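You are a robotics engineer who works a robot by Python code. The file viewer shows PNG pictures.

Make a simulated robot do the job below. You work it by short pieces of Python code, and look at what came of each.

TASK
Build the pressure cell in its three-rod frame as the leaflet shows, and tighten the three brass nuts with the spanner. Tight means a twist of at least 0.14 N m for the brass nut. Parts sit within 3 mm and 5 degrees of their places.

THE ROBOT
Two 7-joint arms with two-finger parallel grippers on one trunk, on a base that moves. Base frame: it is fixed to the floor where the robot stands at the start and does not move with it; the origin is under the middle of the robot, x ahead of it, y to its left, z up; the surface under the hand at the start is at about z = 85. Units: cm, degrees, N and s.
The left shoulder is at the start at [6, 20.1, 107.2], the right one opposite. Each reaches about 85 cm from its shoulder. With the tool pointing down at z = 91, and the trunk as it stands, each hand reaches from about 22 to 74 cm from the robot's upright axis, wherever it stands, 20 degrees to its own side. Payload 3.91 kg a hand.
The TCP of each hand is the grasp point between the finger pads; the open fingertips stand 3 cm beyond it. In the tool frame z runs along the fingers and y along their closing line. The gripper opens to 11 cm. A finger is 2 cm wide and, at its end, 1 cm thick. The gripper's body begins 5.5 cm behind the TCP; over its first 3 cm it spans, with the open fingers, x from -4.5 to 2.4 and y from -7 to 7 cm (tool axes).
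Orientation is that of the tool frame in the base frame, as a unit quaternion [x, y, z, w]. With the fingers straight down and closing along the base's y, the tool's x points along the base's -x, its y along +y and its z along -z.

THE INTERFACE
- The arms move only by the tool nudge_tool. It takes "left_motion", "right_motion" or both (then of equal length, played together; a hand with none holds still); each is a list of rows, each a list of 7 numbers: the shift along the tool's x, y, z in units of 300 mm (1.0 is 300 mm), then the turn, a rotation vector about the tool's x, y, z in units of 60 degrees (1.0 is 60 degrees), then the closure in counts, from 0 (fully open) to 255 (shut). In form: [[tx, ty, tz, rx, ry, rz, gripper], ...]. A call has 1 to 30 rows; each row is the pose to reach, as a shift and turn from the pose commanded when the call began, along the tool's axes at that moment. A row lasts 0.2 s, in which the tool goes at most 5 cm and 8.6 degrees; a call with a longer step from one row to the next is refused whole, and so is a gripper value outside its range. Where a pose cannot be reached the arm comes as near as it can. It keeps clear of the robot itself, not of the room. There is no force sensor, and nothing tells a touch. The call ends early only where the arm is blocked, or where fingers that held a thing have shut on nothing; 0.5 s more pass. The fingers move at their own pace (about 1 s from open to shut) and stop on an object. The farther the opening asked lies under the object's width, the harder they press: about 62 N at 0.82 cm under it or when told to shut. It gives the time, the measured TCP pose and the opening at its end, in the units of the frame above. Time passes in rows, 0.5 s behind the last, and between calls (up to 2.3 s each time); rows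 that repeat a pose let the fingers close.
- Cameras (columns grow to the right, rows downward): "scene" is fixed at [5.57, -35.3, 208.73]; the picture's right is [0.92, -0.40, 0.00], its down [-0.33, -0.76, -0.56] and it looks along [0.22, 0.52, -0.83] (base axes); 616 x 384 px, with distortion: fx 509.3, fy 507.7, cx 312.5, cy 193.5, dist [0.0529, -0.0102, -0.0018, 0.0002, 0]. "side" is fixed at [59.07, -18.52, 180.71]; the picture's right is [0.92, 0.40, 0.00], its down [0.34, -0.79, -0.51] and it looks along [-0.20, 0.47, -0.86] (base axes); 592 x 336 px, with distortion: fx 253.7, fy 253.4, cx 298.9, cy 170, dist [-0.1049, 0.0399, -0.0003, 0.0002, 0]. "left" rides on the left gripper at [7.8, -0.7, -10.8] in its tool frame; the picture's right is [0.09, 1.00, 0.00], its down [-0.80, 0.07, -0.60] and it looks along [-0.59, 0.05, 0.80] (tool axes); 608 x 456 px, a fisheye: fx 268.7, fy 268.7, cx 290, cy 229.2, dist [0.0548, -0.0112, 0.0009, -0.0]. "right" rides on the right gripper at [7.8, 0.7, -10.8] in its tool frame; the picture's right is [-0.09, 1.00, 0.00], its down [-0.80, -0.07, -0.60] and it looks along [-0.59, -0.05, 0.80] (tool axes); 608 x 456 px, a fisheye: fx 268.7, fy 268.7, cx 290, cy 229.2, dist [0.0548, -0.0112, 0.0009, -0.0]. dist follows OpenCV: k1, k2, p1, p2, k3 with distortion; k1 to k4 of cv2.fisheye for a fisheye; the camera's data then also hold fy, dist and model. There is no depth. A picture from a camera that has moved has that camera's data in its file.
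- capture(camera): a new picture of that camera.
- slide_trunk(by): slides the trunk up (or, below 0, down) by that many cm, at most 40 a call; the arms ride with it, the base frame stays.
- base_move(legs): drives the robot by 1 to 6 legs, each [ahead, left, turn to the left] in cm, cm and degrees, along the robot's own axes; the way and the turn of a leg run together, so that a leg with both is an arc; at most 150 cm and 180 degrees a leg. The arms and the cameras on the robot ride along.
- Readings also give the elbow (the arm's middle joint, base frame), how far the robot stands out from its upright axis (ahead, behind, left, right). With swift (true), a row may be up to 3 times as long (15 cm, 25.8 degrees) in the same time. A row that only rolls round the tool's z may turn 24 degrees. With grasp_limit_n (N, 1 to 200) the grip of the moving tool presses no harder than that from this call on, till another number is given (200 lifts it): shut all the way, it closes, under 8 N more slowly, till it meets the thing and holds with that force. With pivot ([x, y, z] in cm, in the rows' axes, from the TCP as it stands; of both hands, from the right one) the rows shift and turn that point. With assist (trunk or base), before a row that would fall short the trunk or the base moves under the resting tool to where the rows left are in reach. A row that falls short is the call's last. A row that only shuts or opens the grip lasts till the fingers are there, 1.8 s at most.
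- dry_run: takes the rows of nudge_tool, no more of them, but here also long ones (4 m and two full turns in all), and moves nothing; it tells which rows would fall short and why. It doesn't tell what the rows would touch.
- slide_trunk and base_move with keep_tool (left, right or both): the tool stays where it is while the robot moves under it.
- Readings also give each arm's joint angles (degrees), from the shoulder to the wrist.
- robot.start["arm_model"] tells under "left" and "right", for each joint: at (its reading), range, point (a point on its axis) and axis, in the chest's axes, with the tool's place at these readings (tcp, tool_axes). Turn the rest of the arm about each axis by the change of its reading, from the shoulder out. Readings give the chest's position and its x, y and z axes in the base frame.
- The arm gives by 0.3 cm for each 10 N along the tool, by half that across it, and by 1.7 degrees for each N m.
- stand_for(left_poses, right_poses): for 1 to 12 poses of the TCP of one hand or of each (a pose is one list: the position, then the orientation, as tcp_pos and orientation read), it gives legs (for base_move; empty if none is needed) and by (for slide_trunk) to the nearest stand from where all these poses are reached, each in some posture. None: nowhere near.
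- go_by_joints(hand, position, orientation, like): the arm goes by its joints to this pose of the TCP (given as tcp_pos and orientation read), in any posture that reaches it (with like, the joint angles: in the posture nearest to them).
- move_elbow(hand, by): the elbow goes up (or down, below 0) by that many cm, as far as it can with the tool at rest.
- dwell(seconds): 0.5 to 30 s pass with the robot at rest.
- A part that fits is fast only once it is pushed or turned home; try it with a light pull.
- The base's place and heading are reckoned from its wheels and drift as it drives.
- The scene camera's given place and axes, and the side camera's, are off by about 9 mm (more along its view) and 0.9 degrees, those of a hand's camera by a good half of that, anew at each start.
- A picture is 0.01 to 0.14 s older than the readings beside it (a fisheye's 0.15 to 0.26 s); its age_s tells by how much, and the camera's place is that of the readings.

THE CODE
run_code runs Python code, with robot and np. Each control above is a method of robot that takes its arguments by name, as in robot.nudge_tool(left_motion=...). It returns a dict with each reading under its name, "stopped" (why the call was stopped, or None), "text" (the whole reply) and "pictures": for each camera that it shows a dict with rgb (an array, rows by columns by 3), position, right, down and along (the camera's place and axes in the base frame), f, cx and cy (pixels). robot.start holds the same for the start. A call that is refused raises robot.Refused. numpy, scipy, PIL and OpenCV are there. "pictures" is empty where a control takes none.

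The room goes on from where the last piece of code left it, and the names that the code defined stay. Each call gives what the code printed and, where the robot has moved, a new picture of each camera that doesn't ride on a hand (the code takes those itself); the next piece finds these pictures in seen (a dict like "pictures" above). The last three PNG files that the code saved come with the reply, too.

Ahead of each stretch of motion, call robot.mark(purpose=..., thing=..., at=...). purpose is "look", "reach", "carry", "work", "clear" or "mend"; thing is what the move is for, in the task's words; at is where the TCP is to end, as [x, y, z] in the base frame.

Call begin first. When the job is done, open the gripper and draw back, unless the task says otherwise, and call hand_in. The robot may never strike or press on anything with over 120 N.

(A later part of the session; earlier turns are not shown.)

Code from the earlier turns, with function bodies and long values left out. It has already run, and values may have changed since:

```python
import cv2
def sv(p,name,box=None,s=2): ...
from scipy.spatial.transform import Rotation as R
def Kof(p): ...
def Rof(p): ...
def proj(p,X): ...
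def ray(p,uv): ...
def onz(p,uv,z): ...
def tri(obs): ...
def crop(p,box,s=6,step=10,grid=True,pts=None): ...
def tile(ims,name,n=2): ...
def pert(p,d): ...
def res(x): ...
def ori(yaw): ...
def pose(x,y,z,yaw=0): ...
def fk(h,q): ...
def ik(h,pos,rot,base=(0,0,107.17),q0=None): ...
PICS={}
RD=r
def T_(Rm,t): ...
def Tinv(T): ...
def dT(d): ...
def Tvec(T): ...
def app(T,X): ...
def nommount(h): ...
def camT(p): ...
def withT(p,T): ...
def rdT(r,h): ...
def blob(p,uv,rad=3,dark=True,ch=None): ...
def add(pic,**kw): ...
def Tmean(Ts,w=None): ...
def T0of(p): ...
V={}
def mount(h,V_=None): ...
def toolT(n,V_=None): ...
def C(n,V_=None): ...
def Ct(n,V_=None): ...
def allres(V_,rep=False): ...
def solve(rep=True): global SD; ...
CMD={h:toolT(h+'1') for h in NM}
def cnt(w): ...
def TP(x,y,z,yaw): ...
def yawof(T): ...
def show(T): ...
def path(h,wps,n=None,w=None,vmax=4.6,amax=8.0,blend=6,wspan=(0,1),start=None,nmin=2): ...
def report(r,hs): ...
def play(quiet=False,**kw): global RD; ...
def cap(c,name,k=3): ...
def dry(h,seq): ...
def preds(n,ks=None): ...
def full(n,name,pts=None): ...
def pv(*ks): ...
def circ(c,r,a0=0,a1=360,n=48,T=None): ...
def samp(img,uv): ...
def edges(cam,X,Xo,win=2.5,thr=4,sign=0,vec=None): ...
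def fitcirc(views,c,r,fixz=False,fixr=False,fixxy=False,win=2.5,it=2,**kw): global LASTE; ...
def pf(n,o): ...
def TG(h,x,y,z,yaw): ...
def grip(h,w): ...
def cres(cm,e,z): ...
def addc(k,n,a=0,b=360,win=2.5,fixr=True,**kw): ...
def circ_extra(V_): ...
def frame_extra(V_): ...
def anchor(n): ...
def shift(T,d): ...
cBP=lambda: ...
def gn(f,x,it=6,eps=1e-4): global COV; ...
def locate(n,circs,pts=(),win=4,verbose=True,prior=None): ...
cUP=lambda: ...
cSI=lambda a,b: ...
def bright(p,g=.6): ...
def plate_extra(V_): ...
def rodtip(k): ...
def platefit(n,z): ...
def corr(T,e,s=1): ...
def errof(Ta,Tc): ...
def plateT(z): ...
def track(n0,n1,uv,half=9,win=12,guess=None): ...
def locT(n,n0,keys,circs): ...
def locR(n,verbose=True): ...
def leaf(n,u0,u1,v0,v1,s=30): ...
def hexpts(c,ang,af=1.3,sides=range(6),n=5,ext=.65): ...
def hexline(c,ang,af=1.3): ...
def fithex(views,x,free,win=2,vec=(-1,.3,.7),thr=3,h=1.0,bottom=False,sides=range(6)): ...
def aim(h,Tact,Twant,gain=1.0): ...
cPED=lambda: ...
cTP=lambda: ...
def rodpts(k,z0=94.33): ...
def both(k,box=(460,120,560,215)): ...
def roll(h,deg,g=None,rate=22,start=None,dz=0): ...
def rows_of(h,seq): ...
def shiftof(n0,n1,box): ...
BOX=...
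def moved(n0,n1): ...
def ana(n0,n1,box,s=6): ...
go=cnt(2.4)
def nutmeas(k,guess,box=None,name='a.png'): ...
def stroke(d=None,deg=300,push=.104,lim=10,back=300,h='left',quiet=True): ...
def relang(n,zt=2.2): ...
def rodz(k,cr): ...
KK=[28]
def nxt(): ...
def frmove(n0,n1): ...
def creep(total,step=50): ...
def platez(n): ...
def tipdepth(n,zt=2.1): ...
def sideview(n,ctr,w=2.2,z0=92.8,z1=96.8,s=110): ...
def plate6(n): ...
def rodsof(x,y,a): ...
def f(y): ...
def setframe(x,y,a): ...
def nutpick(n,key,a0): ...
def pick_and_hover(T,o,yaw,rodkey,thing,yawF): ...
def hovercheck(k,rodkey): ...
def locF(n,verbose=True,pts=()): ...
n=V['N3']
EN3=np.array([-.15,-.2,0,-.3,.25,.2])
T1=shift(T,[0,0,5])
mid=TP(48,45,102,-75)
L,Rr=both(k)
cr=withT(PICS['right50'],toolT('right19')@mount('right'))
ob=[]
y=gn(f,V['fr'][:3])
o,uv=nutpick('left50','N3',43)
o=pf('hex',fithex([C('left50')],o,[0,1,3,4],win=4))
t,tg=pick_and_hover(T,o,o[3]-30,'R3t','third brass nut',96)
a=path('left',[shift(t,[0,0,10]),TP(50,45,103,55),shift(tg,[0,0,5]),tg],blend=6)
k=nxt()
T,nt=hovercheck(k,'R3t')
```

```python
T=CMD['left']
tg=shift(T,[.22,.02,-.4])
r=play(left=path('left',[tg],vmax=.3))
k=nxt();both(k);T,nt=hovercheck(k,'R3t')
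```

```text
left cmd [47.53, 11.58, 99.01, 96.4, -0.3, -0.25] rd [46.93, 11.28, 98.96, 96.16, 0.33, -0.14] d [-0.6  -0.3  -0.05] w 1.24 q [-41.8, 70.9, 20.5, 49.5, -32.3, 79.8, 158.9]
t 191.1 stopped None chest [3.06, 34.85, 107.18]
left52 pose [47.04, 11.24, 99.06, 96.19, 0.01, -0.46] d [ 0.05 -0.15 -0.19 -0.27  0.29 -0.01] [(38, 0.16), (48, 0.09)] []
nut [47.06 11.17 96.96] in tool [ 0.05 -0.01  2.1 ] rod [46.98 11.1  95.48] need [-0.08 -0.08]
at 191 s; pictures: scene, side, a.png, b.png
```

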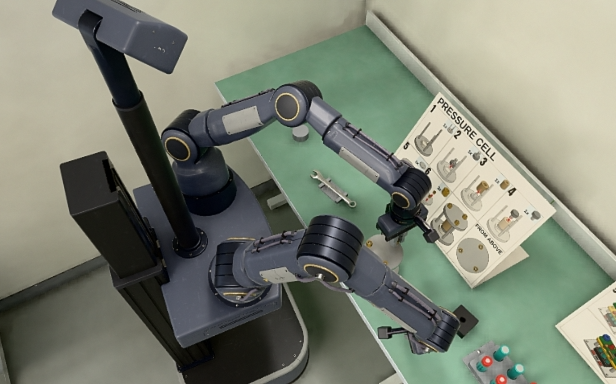

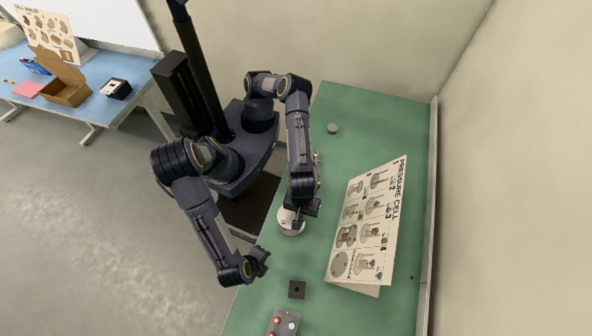

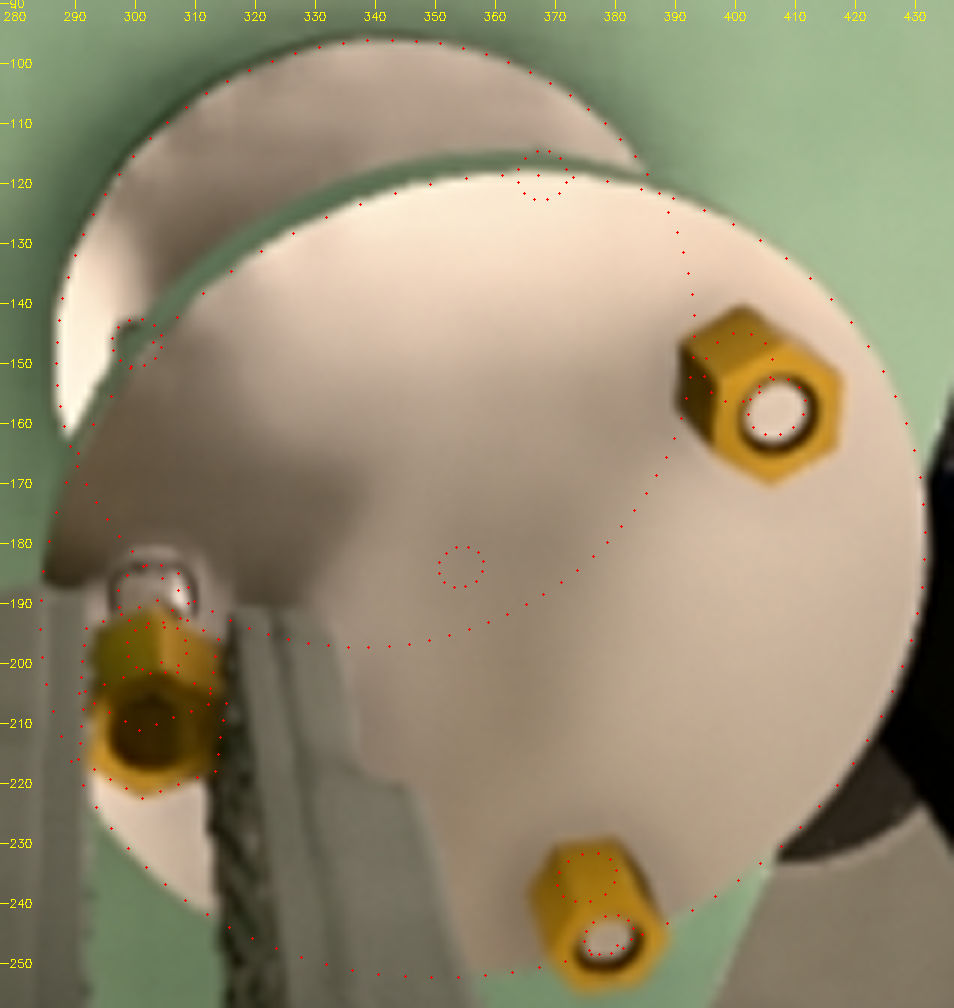

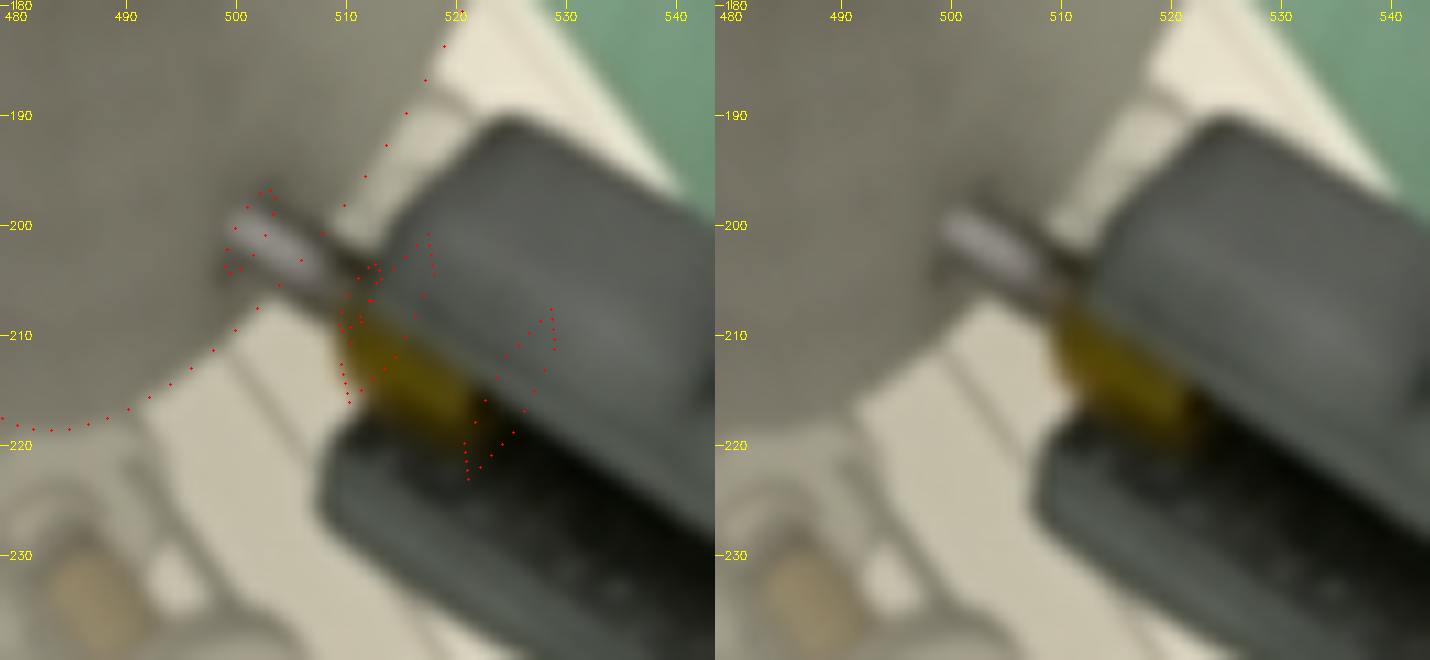

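```python
T=CMD['left']
tg=shift(T,[-.04,-.05,-.15])
r=play(left=path('left',[tg,shift(tg,[0,0,-.82])],vmax=.3,blend=.05))
k=nxt();both(k);T,nt=hovercheck(k,'R3t');S3=[50,k]
tile([sideview('right%d'%j,V['R3t']) for j in S3],'c.png',2)
```

```text
left cmd [47.49, 11.53, 98.04, 96.4, -0.3, -0.25] rd [46.88, 11.02, 98.2, 96.0, -0.07, -0.25] d [-0.61 -0.51  0.16] w 1.25 q [-41.7, 71.6, 20.3, 49.5, -32.2, 79.1, 158.8]
t 192.7 stopped None chest [2.89, 34.91, 107.13]
left53 pose [47.01, 11.07, 98.2, 96.04, -0.14, -0.56] d [ 0.05 -0.12 -0.04 -0.15  0.32 -0.01] [(36, 0.22), (48, 0.11)] []
nut [46.99 11.12 96.1 ] in tool [-0.07  0.01  2.1 ] rod [46.98 11.1  95.48] need [-0.01 -0.02]
at 193 s; pictures: scene, side, a.png, b.png, c.png
```

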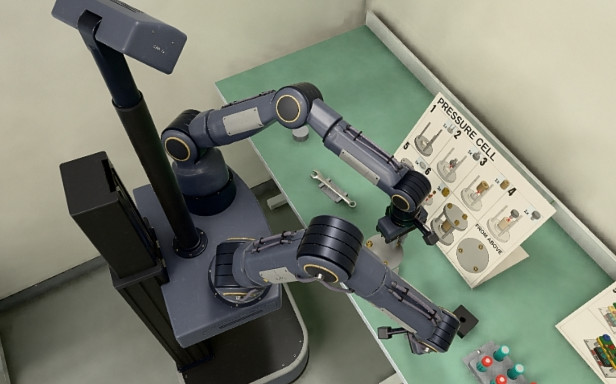

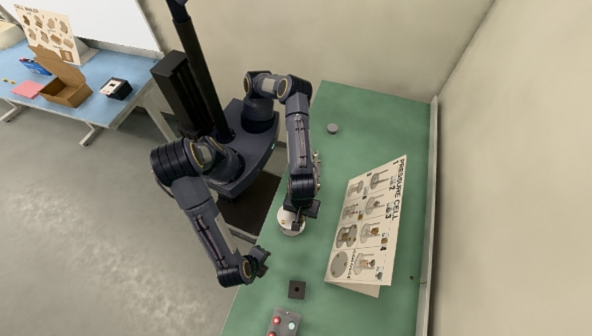

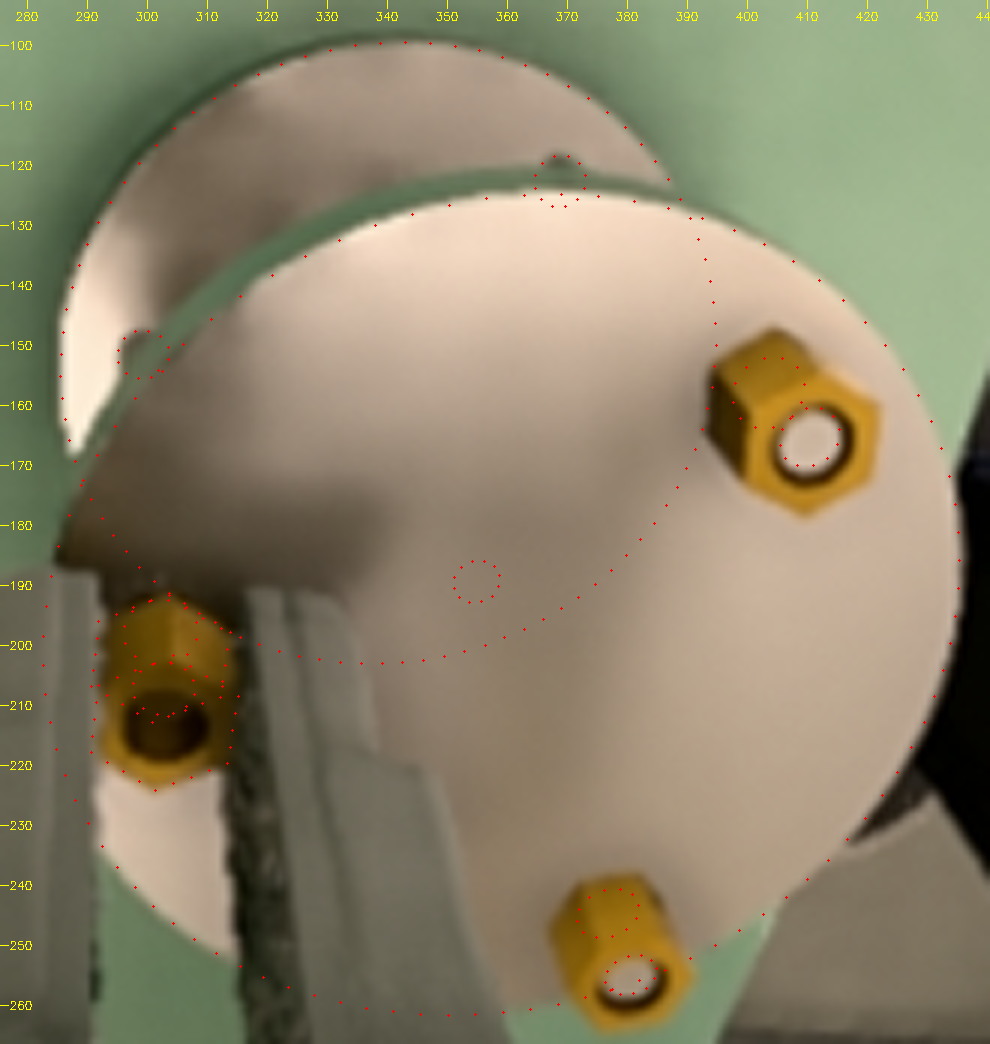

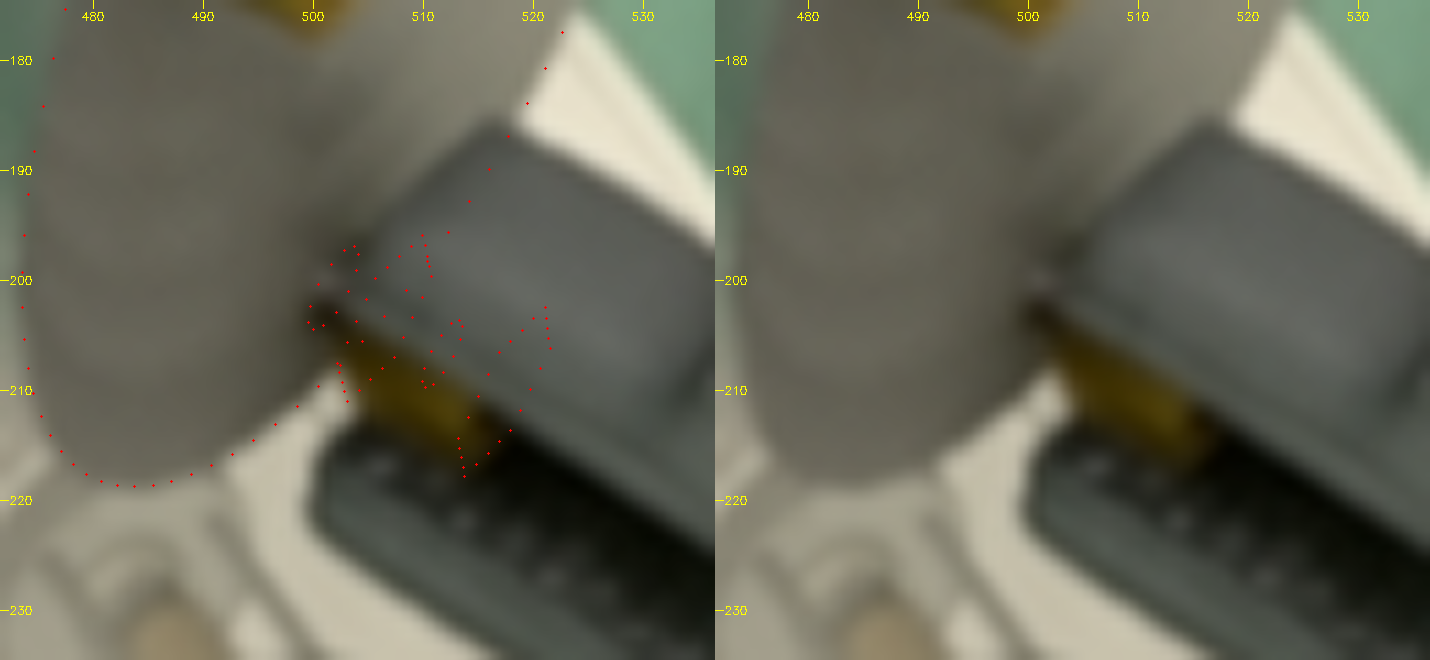

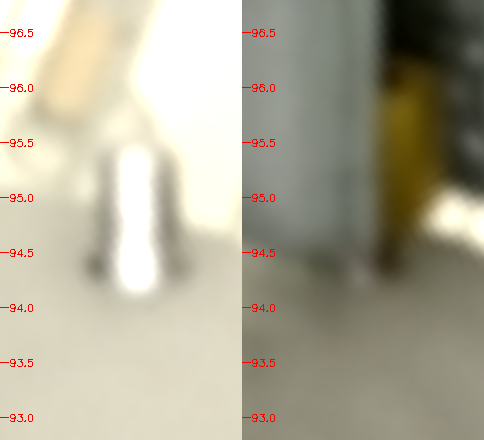

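```python
rod=V['R3t']
robot.mark(purpose='work',thing='third brass nut',at=[rod[0],rod[1],97.7])
t=CMD['left']@dT([0,0,.03,0,0,0])
r=play(left=[(t,255)]+roll('left',314,255,start=t),grasp_limit_n=10)
r=play(left=[(CMD['left'],go)]+roll('left',-300,go,rate=23.5))
k=nxt();both(k);x,T=nutmeas(k,[*rod[:2],95.96]);S3.append(k)
tile([sideview('right%d'%j,V['R3t']) for j in S3],'b.png',4)
```

```text
left cmd [47.49, 11.53, 98.01, 142.4, -0.3, -0.25] rd [46.81, 11.17, 98.05, 141.97, 0.03, -0.25] d [-0.68 -0.36  0.04] w 1.26 q [-29.8, 80.9, 57.4, 49.7, -66.8, 91.1, -144.7]
t 196.5 stopped None chest [2.9, 34.9, 107.11]
left cmd [47.49, 11.53, 98.01, 82.4, -0.3, -0.25] rd [47.13, 11.11, 97.77, 82.54, -0.08, 0.09] d [-0.36 -0.42 -0.24] w 2.45 q [-40.5, 72.5, 23.2, 49.1, -35.1, 80.0, 146.1]
t 200.4 stopped None chest [2.95, 34.75, 107.2]
pose [47.17, 11.19, 97.9, 82.53, -0.1, -0.18] nut [ 46.96  11.22  95.94 173.12   1.33] stereo [46.98 11.19 95.94] [[-0.4, -0.5], [0.3, -0.2]] tool [-0.01  0.21  1.96] rel ang 0.6 tip depth 0.45 ur (515.42, 209.25)
at 200 s; pictures: scene, side, a.png, b.png
```

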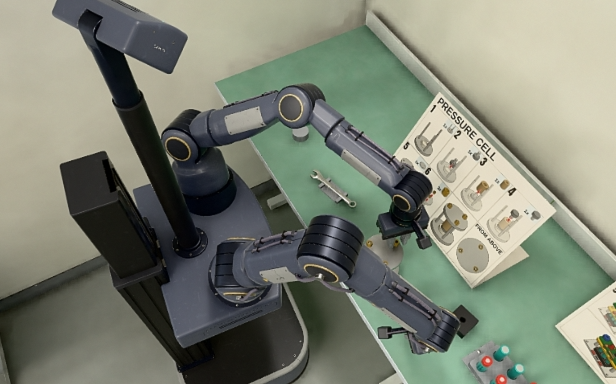

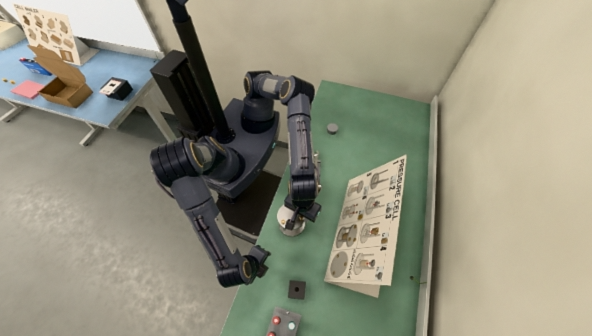

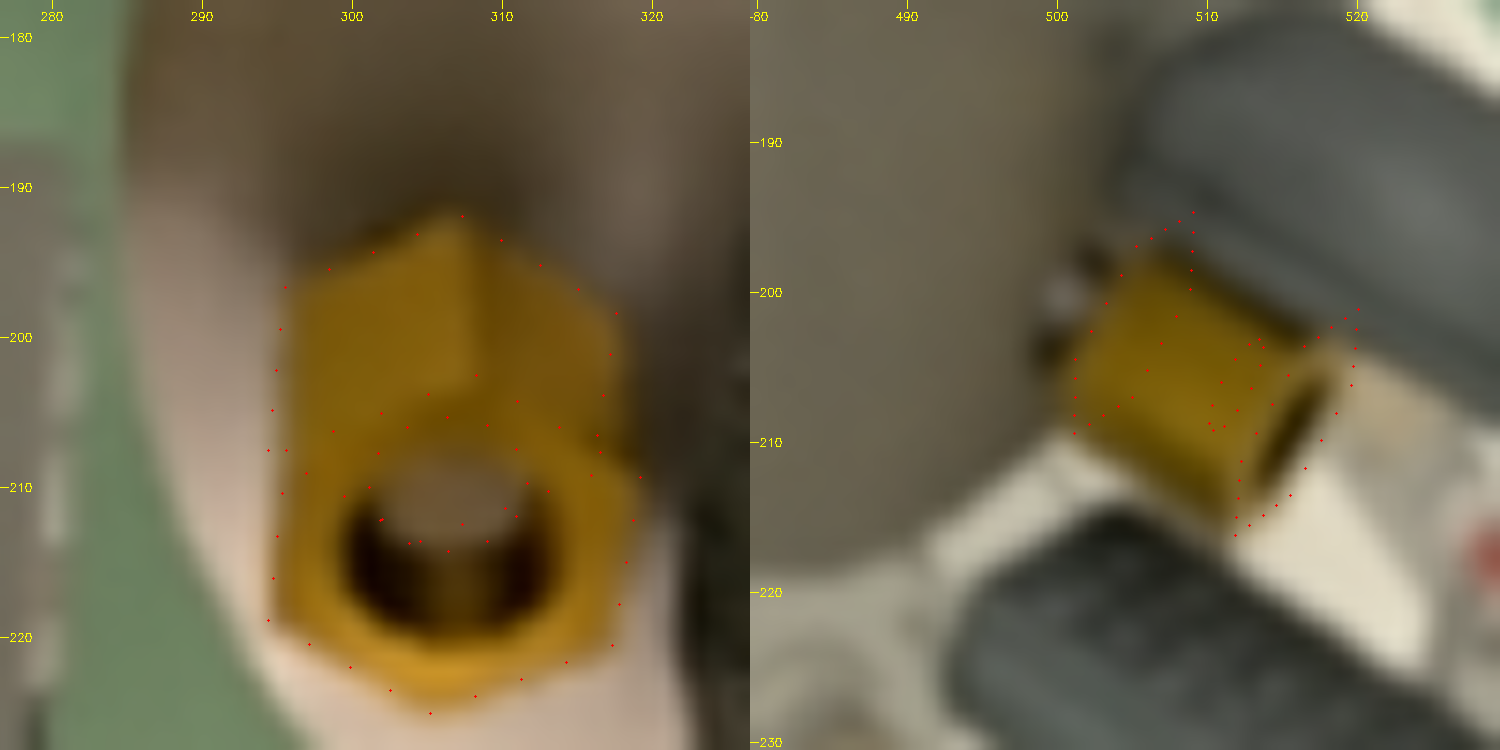

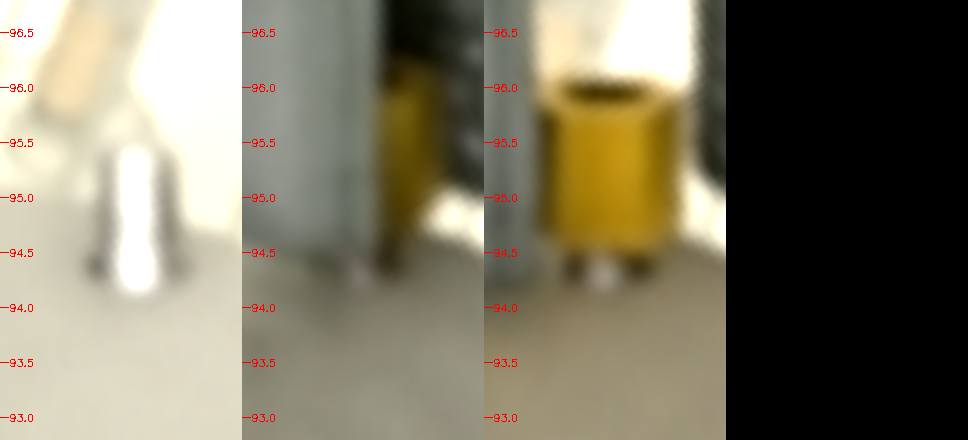

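```python
stroke([0,.12,-.17,0,0,0],lim=5)
stroke(lim=5)
stroke(lim=3)
k=nxt();both(k);x,T=nutmeas(k,[*rod[:2],95.66]);S3.append(k)
tile([sideview('right%d'%j,V['R3t']) for j in S3],'b.png',4);print(plate6('right%d'%k))
tile([crop(PICS['right%d'%k],(380,75,570,230),5)],'c.png',1)
```

```text
held width 1.26 q [-29.5, 81.1, 57.5, 50.1, -67.3, 91.3, -144.4]
held width 1.27 q [-29.6, 81.2, 57.5, 49.9, -67.5, 91.1, -144.6]
held width 1.45 q [-29.2, 81.5, 58.8, 50.4, -68.9, 91.6, -144.1]
pose [46.88, 11.34, 97.84, 82.61, 0.17, -0.28] nut [ 47.01  11.99  94.85 180.58   1.33] stereo [46.96 11.85 94.85] [[0.1, 0.1], [-0.1, 0.1]] tool [-0.68 -0.03  2.99] rel ang 8.0 tip depth -0.65 ur (509.99, 200.91)
[ 0.015 -0.031  0.065 -0.001 -0.032 -0.094 -0.003    nan]
at 222 s; pictures: scene, side, a.png, b.png, c.png
```

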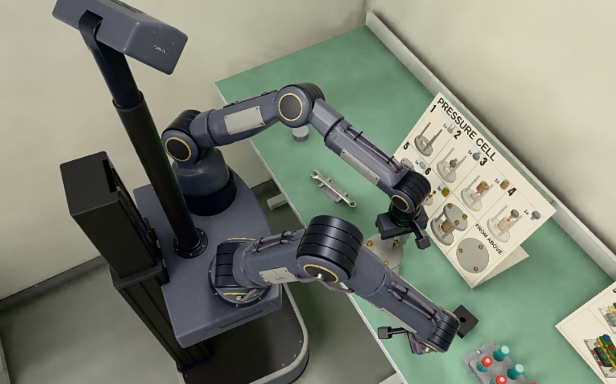

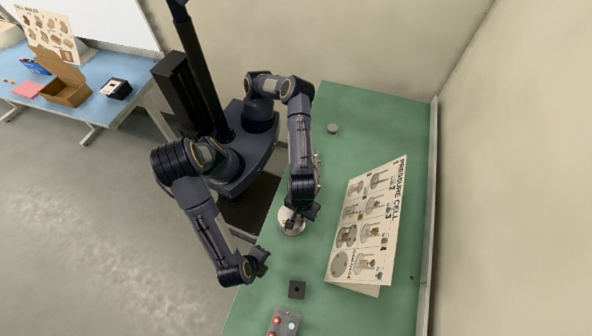

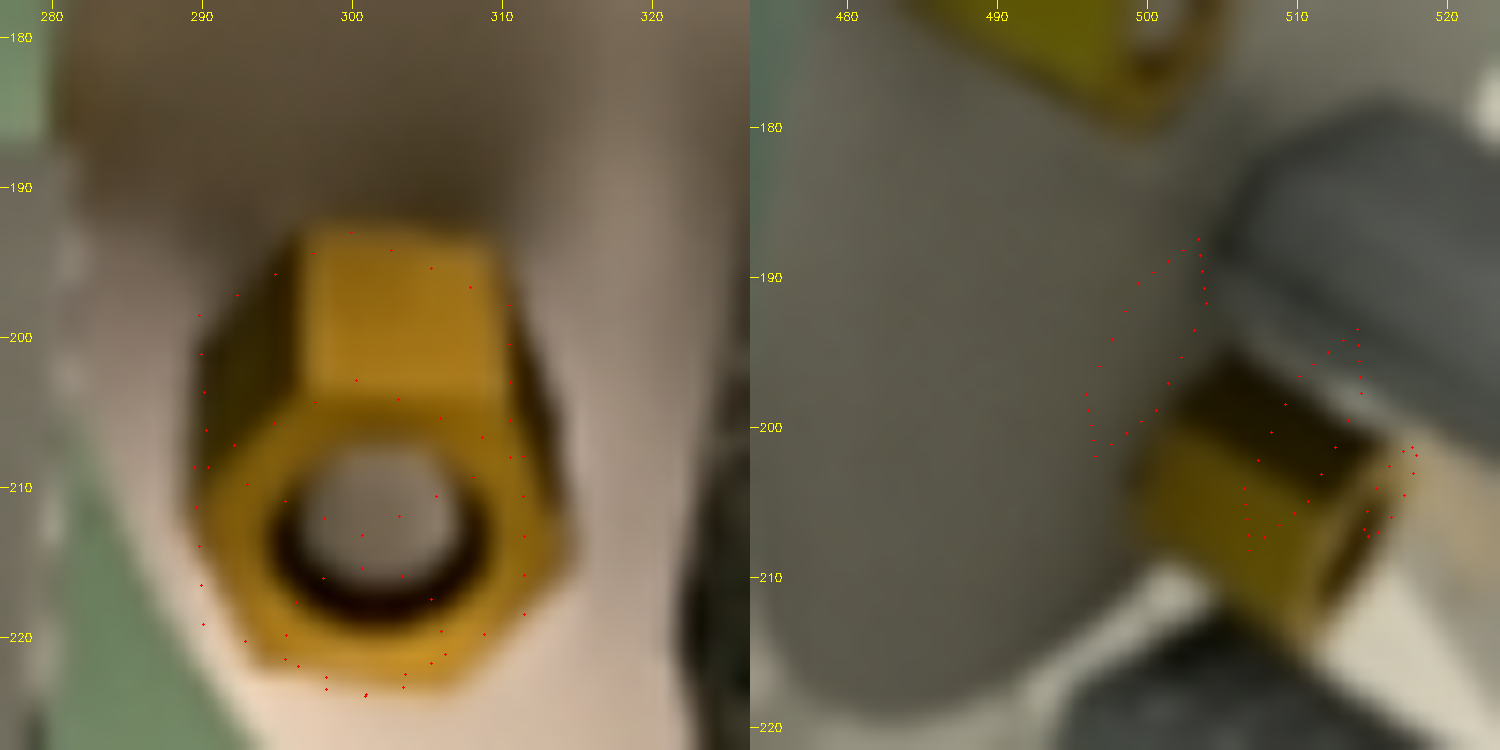

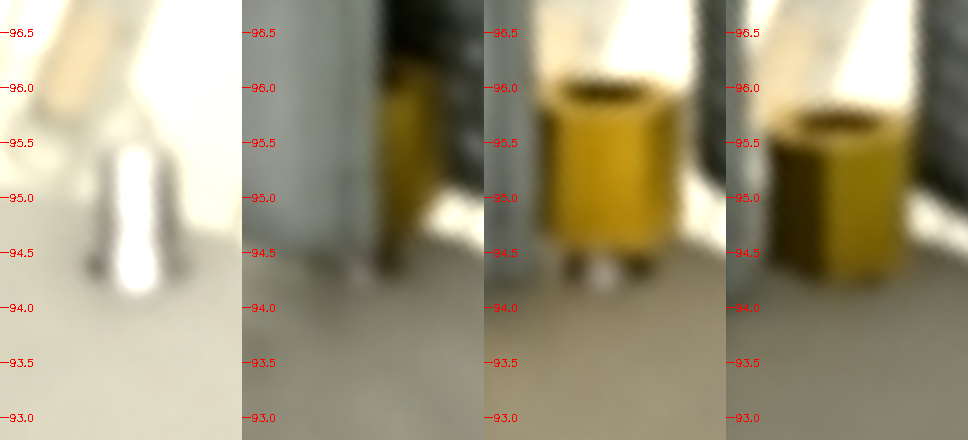

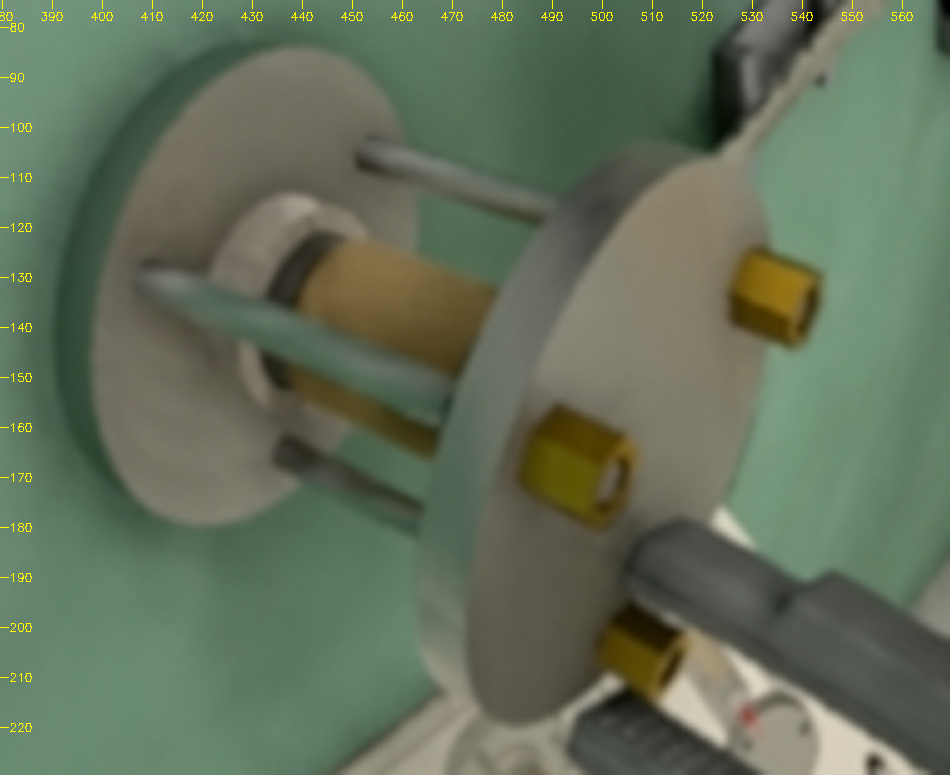

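```python
def ortho(cam,org,ang,z,u0,u1,v0,v1,s=60,gain=1.0):
    cam=C(cam) if isinstance(cam,str) else cam
    a=np.radians(ang);eu=np.array([np.cos(a),np.sin(a),0]);ev=np.array([-np.sin(a),np.cos(a),0])
    uu,vv=np.meshgrid(u0+(np.arange(int((u1-u0)*s))+.5)/s,v1-(np.arange(int((v1-v0)*s))+.5)/s)
    X=np.array([org[0],org[1],z])+uu[...,None]*eu+vv[...,None]*ev
    im=np.clip(samp(cam['rgb'],proj(cam,X.reshape(-1,3)).reshape(*uu.shape,2))*gain,0,255).astype(np.uint8).copy()
    st=1 if s<120 else .5
    for u in np.arange(np.ceil(u0),u1,st):
        x=int((u-u0)*s);cv2.line(im,(x,0),(x,8),(255,0,0),1);cv2.putText(im,'%g'%u,(x-6,20),0,.4,(255,0,0),1)
        for v in np.arange(np.ceil(v0),v1,st): cv2.circle(im,(x,int((v1-v)*s)),1,(255,0,0),-1)
    for v in np.arange(np.ceil(v0),v1,st): cv2.putText(im,'%g'%v,(2,int((v1-v)*s)+4),0,.4,(255,0,0),1)
    return im
rg=V['ring'];print(rg)
tile([ortho(n,rg,111,86.7,-2,16,-2.5,2.5,50) for n in('left0','right1','left4','left15','left9','left13','right11','left23')],'a.png',2)
```

```text
[45.08996313 30.58310993 86.6154333 ]
at 222 s; pictures: a.png
```

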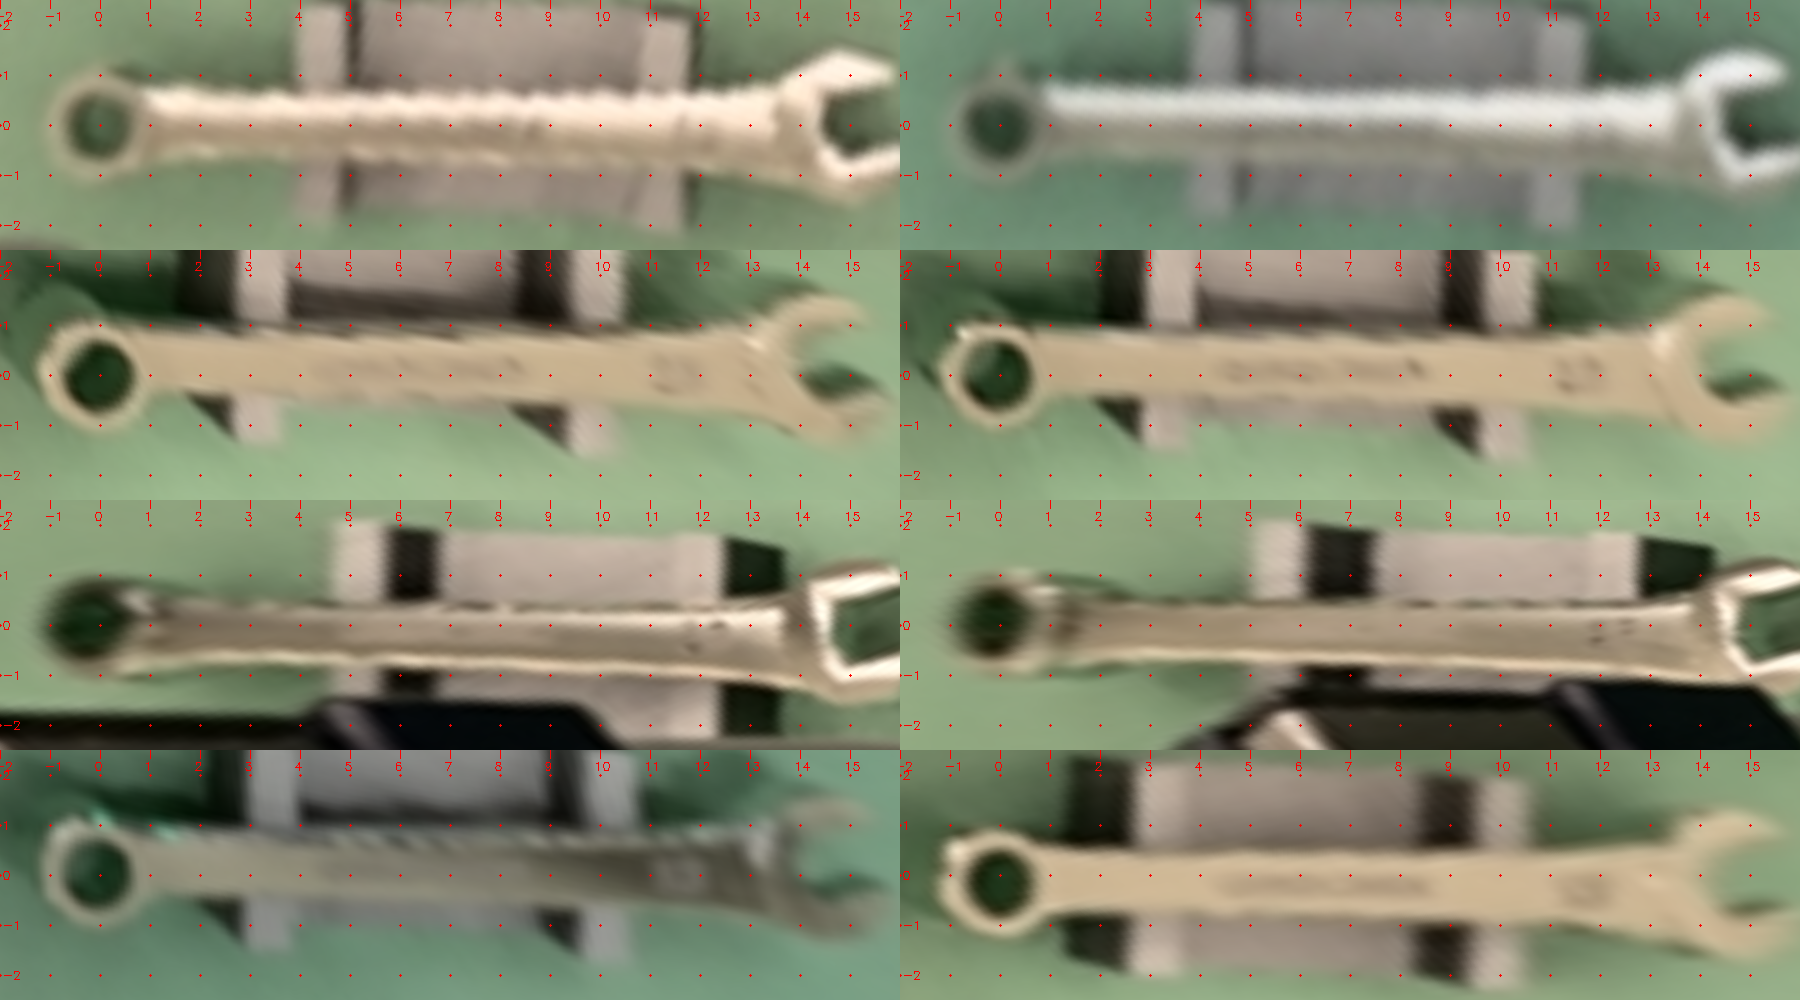

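```python
def side(H,pitch):
    z=np.array([np.cos(np.radians(H))*np.cos(np.radians(pitch)),np.sin(np.radians(H))*np.cos(np.radians(pitch)),-np.sin(np.radians(pitch))])
    x=np.array([0,0,1.])-z*z[2];x/=np.linalg.norm(x);return R.from_matrix(np.array([x,np.cross(z,x),z]).T)
def holdT(rod,H,pitch,zr=89.9,back=0):
    Rm=side(H,pitch);return T_(Rm,np.array([rod[0],rod[1],zr])-Rm.as_matrix()[:,2]*(2.0+back))
qR=RD['right_joint angles'];qL=RD['left_joint angles'];print(qR,qL)
for by in (34.9,27,24):
    base=np.array([2.95,by,107.15]);print('base',by)
    for H in (50,60,70):
        T=holdT(V['R1t'],H,8);print(' hold',H,*ik('right',T[:3,3],R.from_matrix(T[:3,:3]),base,qR))
    for kk,ys in (('R3t',(97,20,-50)),('R2t',(69,0)),('R1t',(-26,-60))):
        for y in ys:
            p=V[kk]+[6.8*np.cos(np.radians(y)),6.8*np.sin(np.radians(y)),2];print(' ',kk,y,*ik('left',p,ori(y),base,[-45,70,10,55,-25,75,y+60]))
print(np.linalg.norm(Tvec(Tinv(CMD['right'])@holdT(V['R1t'],55,8))[3:]))
full('left23','a.png',[]);sv(seen['scene'],'b.png',(280,140,500,330),5)
```

```text
[23.6, 25.1, -23.1, 98.4, 16.1, 58.0, -44.0] [-40.3, 72.1, 23.6, 50.0, -35.6, 79.7, 146.7]
base 34.9
 hold 50 [ 49.  44.  -9. 117.  74.  78.   4.] 0.0 [ 24. -10. 124.]
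 hold 60 [ 48.  45.  -8. 110.  64.  80.  11.] 0.0 [ 25. -10. 124.]
 hold 70 [ 46.  47.  -7. 103.  56.  84.  17.] 0.0 [ 26. -10. 123.]
  R3t 97 [-40.  60.  10.  69. -24.  69. 156.] 0.0 [ 31.  43. 129.]
  R3t 20 [-41.  77.   9.  36. -23.  83.  70.] 0.0 [ 34.  37. 122.]
  R3t -50 [-49.  94.  11.   4. -24.  97.  -0.] 0.7 [ 31.  30. 114.]
  R2t 69 [-40.  55.  11.  79. -25.  64. 131.] 0.0 [ 30.  45. 131.]
  R2t 0 [-43.  68.  10.  55. -24.  74.  58.] 0.0 [ 32.  39. 126.]
  R1t -26 [-52.  93.  11.   7. -23.  96.  28.] 0.01 [ 30.  29. 115.]
  R1t -60 [-56.  95.  12.   4. -23.  97.  -3.] 0.59 [ 28.  28. 114.]
base 27
 hold 50 [ 42.  46.  -7. 128.  85.  72.  -8.] 0.0 [ 27. -16. 124.]
 hold 60 [ 41.  46.  -6. 121.  74.  72.   2.] 0.0 [ 27. -16. 124.]
 hold 70 [ 40.  47.  -5. 114.  63.  74.  10.] 0.0 [ 28. -16. 124.]
  R3t 97 [-35.  51.   8.  83. -24.  62. 152.] 0.0 [ 30.  40. 132.]
  R3t 20 [-35.  64.   8.  58. -23.  73.  69.] 0.0 [ 34.  36. 127.]
  R3t -50 [-41.  73.  10.  45. -23.  79.   3.] 0.0 [ 33.  30. 124.]
  R2t 69 [-34.  46.   8.  92. -25.  59. 126.] 0.0 [ 29.  42. 134.]
  R2t 0 [-37.  57.   9.  73. -24.  67.  55.] 0.0 [ 31.  37. 130.]
  R1t -26 [-44.  71.  11.  50. -24.  77.  32.] 0.0 [ 32.  30. 125.]
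  R1t -60 [-48.  73.  12.  48. -24.  77.   2.] 0.0 [ 31.  28. 125.]
base 24
 hold 50 [ 38.  48.  -6. 131.  91.  71. -13.] 0.0 [ 29. -19. 123.]
 hold 60 [ 38.  47.  -5. 124.  79.  70.  -2.] 0.0 [ 28. -19. 123.]
 hold 70 [ 37.  48.  -3. 117.  67.  71.   7.] 0.0 [ 29. -18. 123.]
  R3t 97 [-32.  47.   7.  88. -24.  60. 150.] 0.0 [ 30.  39. 133.]
  R3t 20 [-33.  60.   7.  64. -23.  70.  67.] 0.0 [ 33.  35. 129.]
  R3t -50 [-39.  68.   9.  53. -23.  75.   3.] 0.0 [ 33.  30. 126.]
  R2t 69 [-32.  42.   7.  96. -24.  57. 123.] 0.0 [ 28.  41. 135.]
  R2t 0 [-35.  53.   8.  78. -24.  64.  54.] 0.0 [ 31.  36. 131.]
  R1t -26 [-42.  66.  10.  58. -24.  73.  32.] 0.0 [ 32.  29. 127.]
  R1t -60 [-45.  68.  11.  57. -24.  74.   2.] 0.0 [ 31.  28. 127.]
119.51879481008251
at 222 s; pictures: a.png, b.png
```

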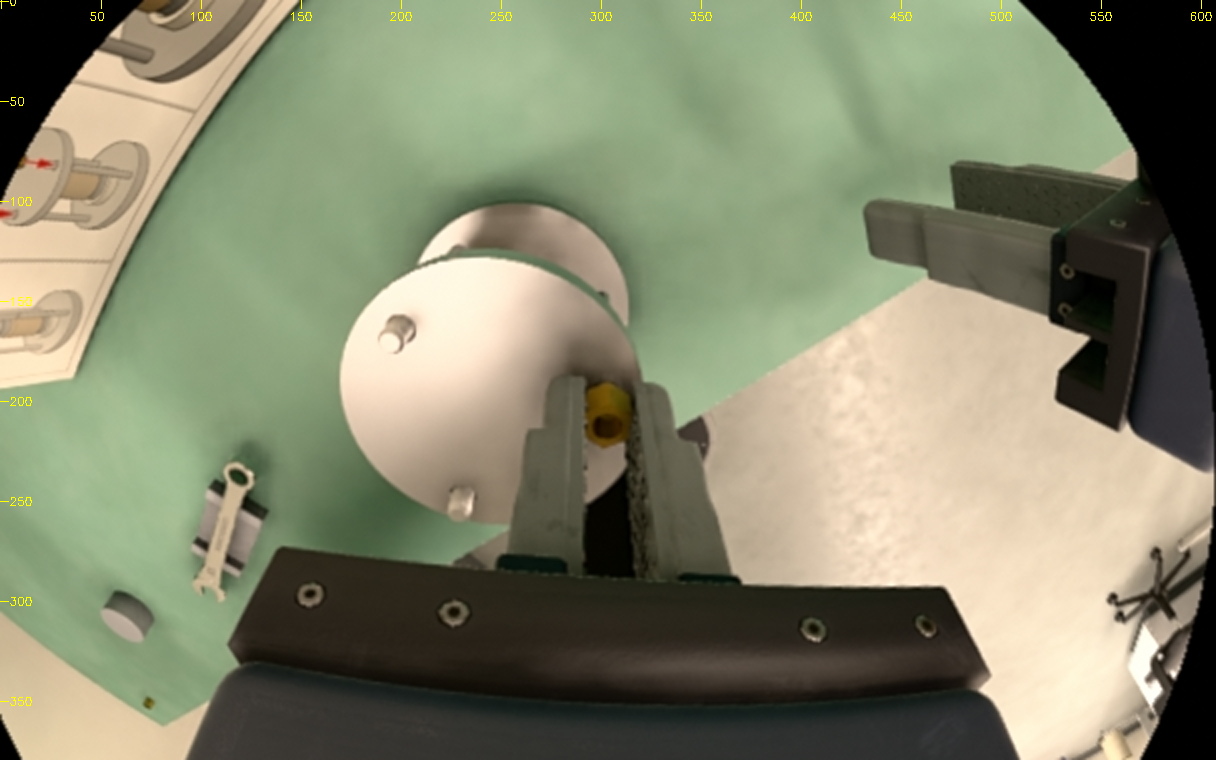

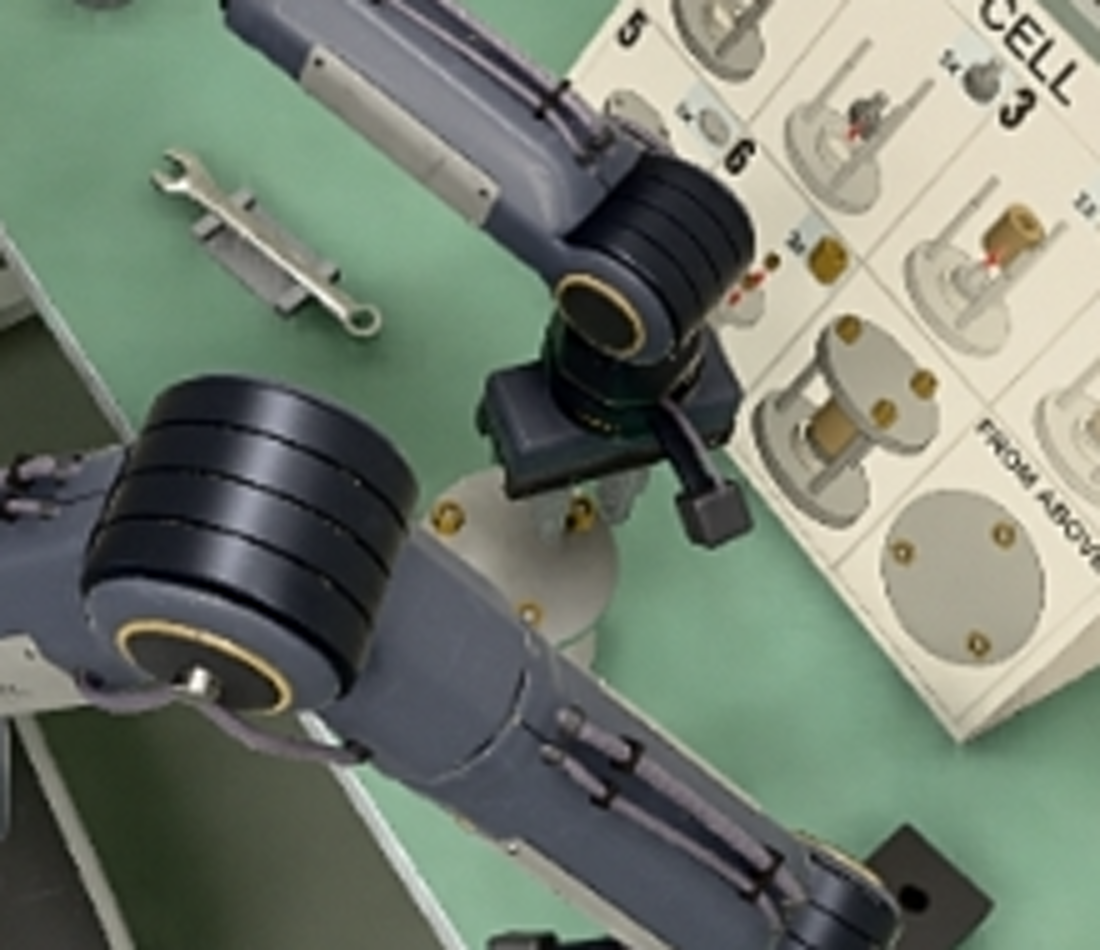

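```python
k=KK[0]
cr=withT(PICS['right%d'%k],toolT('right21')@mount('right'))
bp=pf('bp',fitcirc([cr],V['BP'][:3],V['BP'][3],fixz=True,fixr=True,vec=(-1,.7,0),thr=3))
c50=withT(PICS['right50'],toolT('right19')@mount('right'));ob=[]
for kk,z,hf in (('R1',95.0,14),('R2',95,11),('R2',86.3,7),('R3',86.3,7)):
    u=proj(c50,[*V[kk+'t'][:2],z])[0];b=(int(u[0])-hf,int(u[1])-hf,int(u[0])+hf,int(u[1])+hf);s=shiftof('right50','right%d'%k,b)[0];ob.append((kk,z,u+s))
y=gn(f,V['fr'][:3]);print(y,f(y).round(1));setframe(*y)
def boxpts(x0,x1,y0,y1,z0,z1,n=4): return np.array([(x,y,z) for x in np.linspace(x0,x1,n) for y in np.linspace(y0,y1,n+2) for z in np.linspace(z0,z1,n)])
def handpts(w=3):
    a=np.linspace(0,6.28,12)
    return np.vstack([boxpts(-4.5,2.4,-7,7,-8.5,-5.5),boxpts(-4.8,2.8,-7,7,-11.5,-8.5),boxpts(6.3,10.6,-2.4,2.4,-14.5,-9.8),boxpts(-1,1,w/2,w/2+1.1,0,3,2),boxpts(-1,1,-w/2-1.1,-w/2,0,3,2),boxpts(-1,1,-w/2-1.8,w/2+1.8,-5.5,.6,2)]+[np.c_[4.6*np.cos(a),4.6*np.sin(a),0*a+z] for z in(-13,-17,-21,-25)])
HH,HP=56,8
pre=holdT(V['R1t'],HH,HP,back=5.0)
mid=Tmean([CMD['right'],pre]);mid[:3,3]+=[0,-1,2.0]
b=path('right',[mid,pre],w=3.0,blend=20)
for T,g in b:
    X=app(T,handpts(4));d=np.linalg.norm(X[:,:2]-V['BP'][:2],axis=1);print(show(T)[:3],'minz',X[:,2].min().round(1),'frame gap',(d[X[:,2]<97].min()-5).round(1),'maxx',X[X[:,2]<90][:,0].max().round(1) if (X[:,2]<90).any() else '')
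dry('right',b)
SA=110.7;eu=np.array([np.cos(np.radians(SA)),np.sin(np.radians(SA)),0]);G=V['ring']+8.2*eu
ES=np.array([-.27,-.25,-.05,-.2,.35,.1])
ts=corr(TP(G[0],G[1],92.5,SA-180),ES,-1);T=CMD['left']
a=path('left',[shift(T,[0,0,4.5]),TP(45,24,101,6),shift(ts,[0,0,3]),ts],w=3.5,blend=5);dry('left',a);print(len(a),len(b),[show(x[0])[:4] for x in a])
```

```text
bp [43.378 10.769 85.986  5.015] (0.07, 39)
[43.38463284 10.75493884  9.05416663] [-0.6 -0.1  0.6 -0.9  1.5  0.5  0.3  0.1  0.3 -0.7]
[40.26, -7.09, 92.54] minz 88.5 frame gap 9.1 maxx 41.0
[40.16, -6.76, 92.66] minz 88.5 frame gap 8.7 maxx 40.7
[40.01, -6.31, 92.82] minz 88.6 frame gap 8.1 maxx 40.3
[39.87, -5.87, 92.97] minz 88.7 frame gap 7.6 maxx 39.9
[39.73, -5.41, 93.11] minz 88.8 frame gap 7.2 maxx 39.6
[39.58, -4.92, 93.18] minz 88.9 frame gap 6.7 maxx 39.2
[39.44, -4.41, 93.2] minz 89.0 frame gap 6.3 maxx 38.9
[39.3, -3.86, 93.15] minz 89.1 frame gap 5.9 maxx 38.7
[39.15, -3.28, 93.04] minz 89.2 frame gap 5.6 maxx 38.4
[39.01, -2.67, 92.87] minz 88.7 frame gap 5.3 maxx 38.3
[38.87, -2.04, 92.64] minz 88.2 frame gap 5.0 maxx 38.1
[38.72, -1.37, 92.35] minz 87.8 frame gap 4.6 maxx 38.0
[38.58, -0.67, 92.0] minz 87.5 frame gap 4.2 maxx 38.6
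[38.44, 0.04, 91.62] minz 87.2 frame gap 3.8 maxx 42.8
[38.3, 0.75, 91.25] minz 87.1 frame gap 3.3 maxx 42.1
[38.19, 1.29, 90.97] minz 87.2 frame gap 2.8 maxx 42.3
[38.15, 1.46, 90.87] minz 87.2 frame gap 2.6 maxx 42.3
every row is in reach
every row is in reach
23 17 [[47.37, 11.54, 98.99, 82.4], [47.33, 11.77, 101.56, 81.03], [47.13, 12.82, 102.23, 74.56], [46.88, 14.1, 102.09, 66.72], [46.64, 15.38, 101.95, 58.88], [46.4, 16.65, 101.81, 51.05], [46.15, 17.93, 101.67, 43.21], [45.91, 19.21, 101.53, 35.38], [45.67, 20.49, 101.39, 27.54], [45.43, 21.77, 101.25, 19.71], [45.18, 23.05, 101.09, 11.88], [44.93, 24.42, 100.79, 4.03], [44.67, 25.89, 100.29, -3.8], [44.4, 27.41, 99.72, -11.63], [44.14, 28.92, 99.15, -19.47], [43.87, 30.43, 98.58, -27.3], [43.61, 31.95, 98.01, -35.14], [43.34, 33.46, 97.45, -42.98], [43.08, 34.97, 96.88, -50.81], [42.81, 36.48, 96.31, -58.65], [42.55, 37.98, 95.7, -66.41], [42.46, 38.5, 93.67, -69.09], [42.46, 38.5, 92.55, -69.1]]
at 222 s; pictures: scene, side
```

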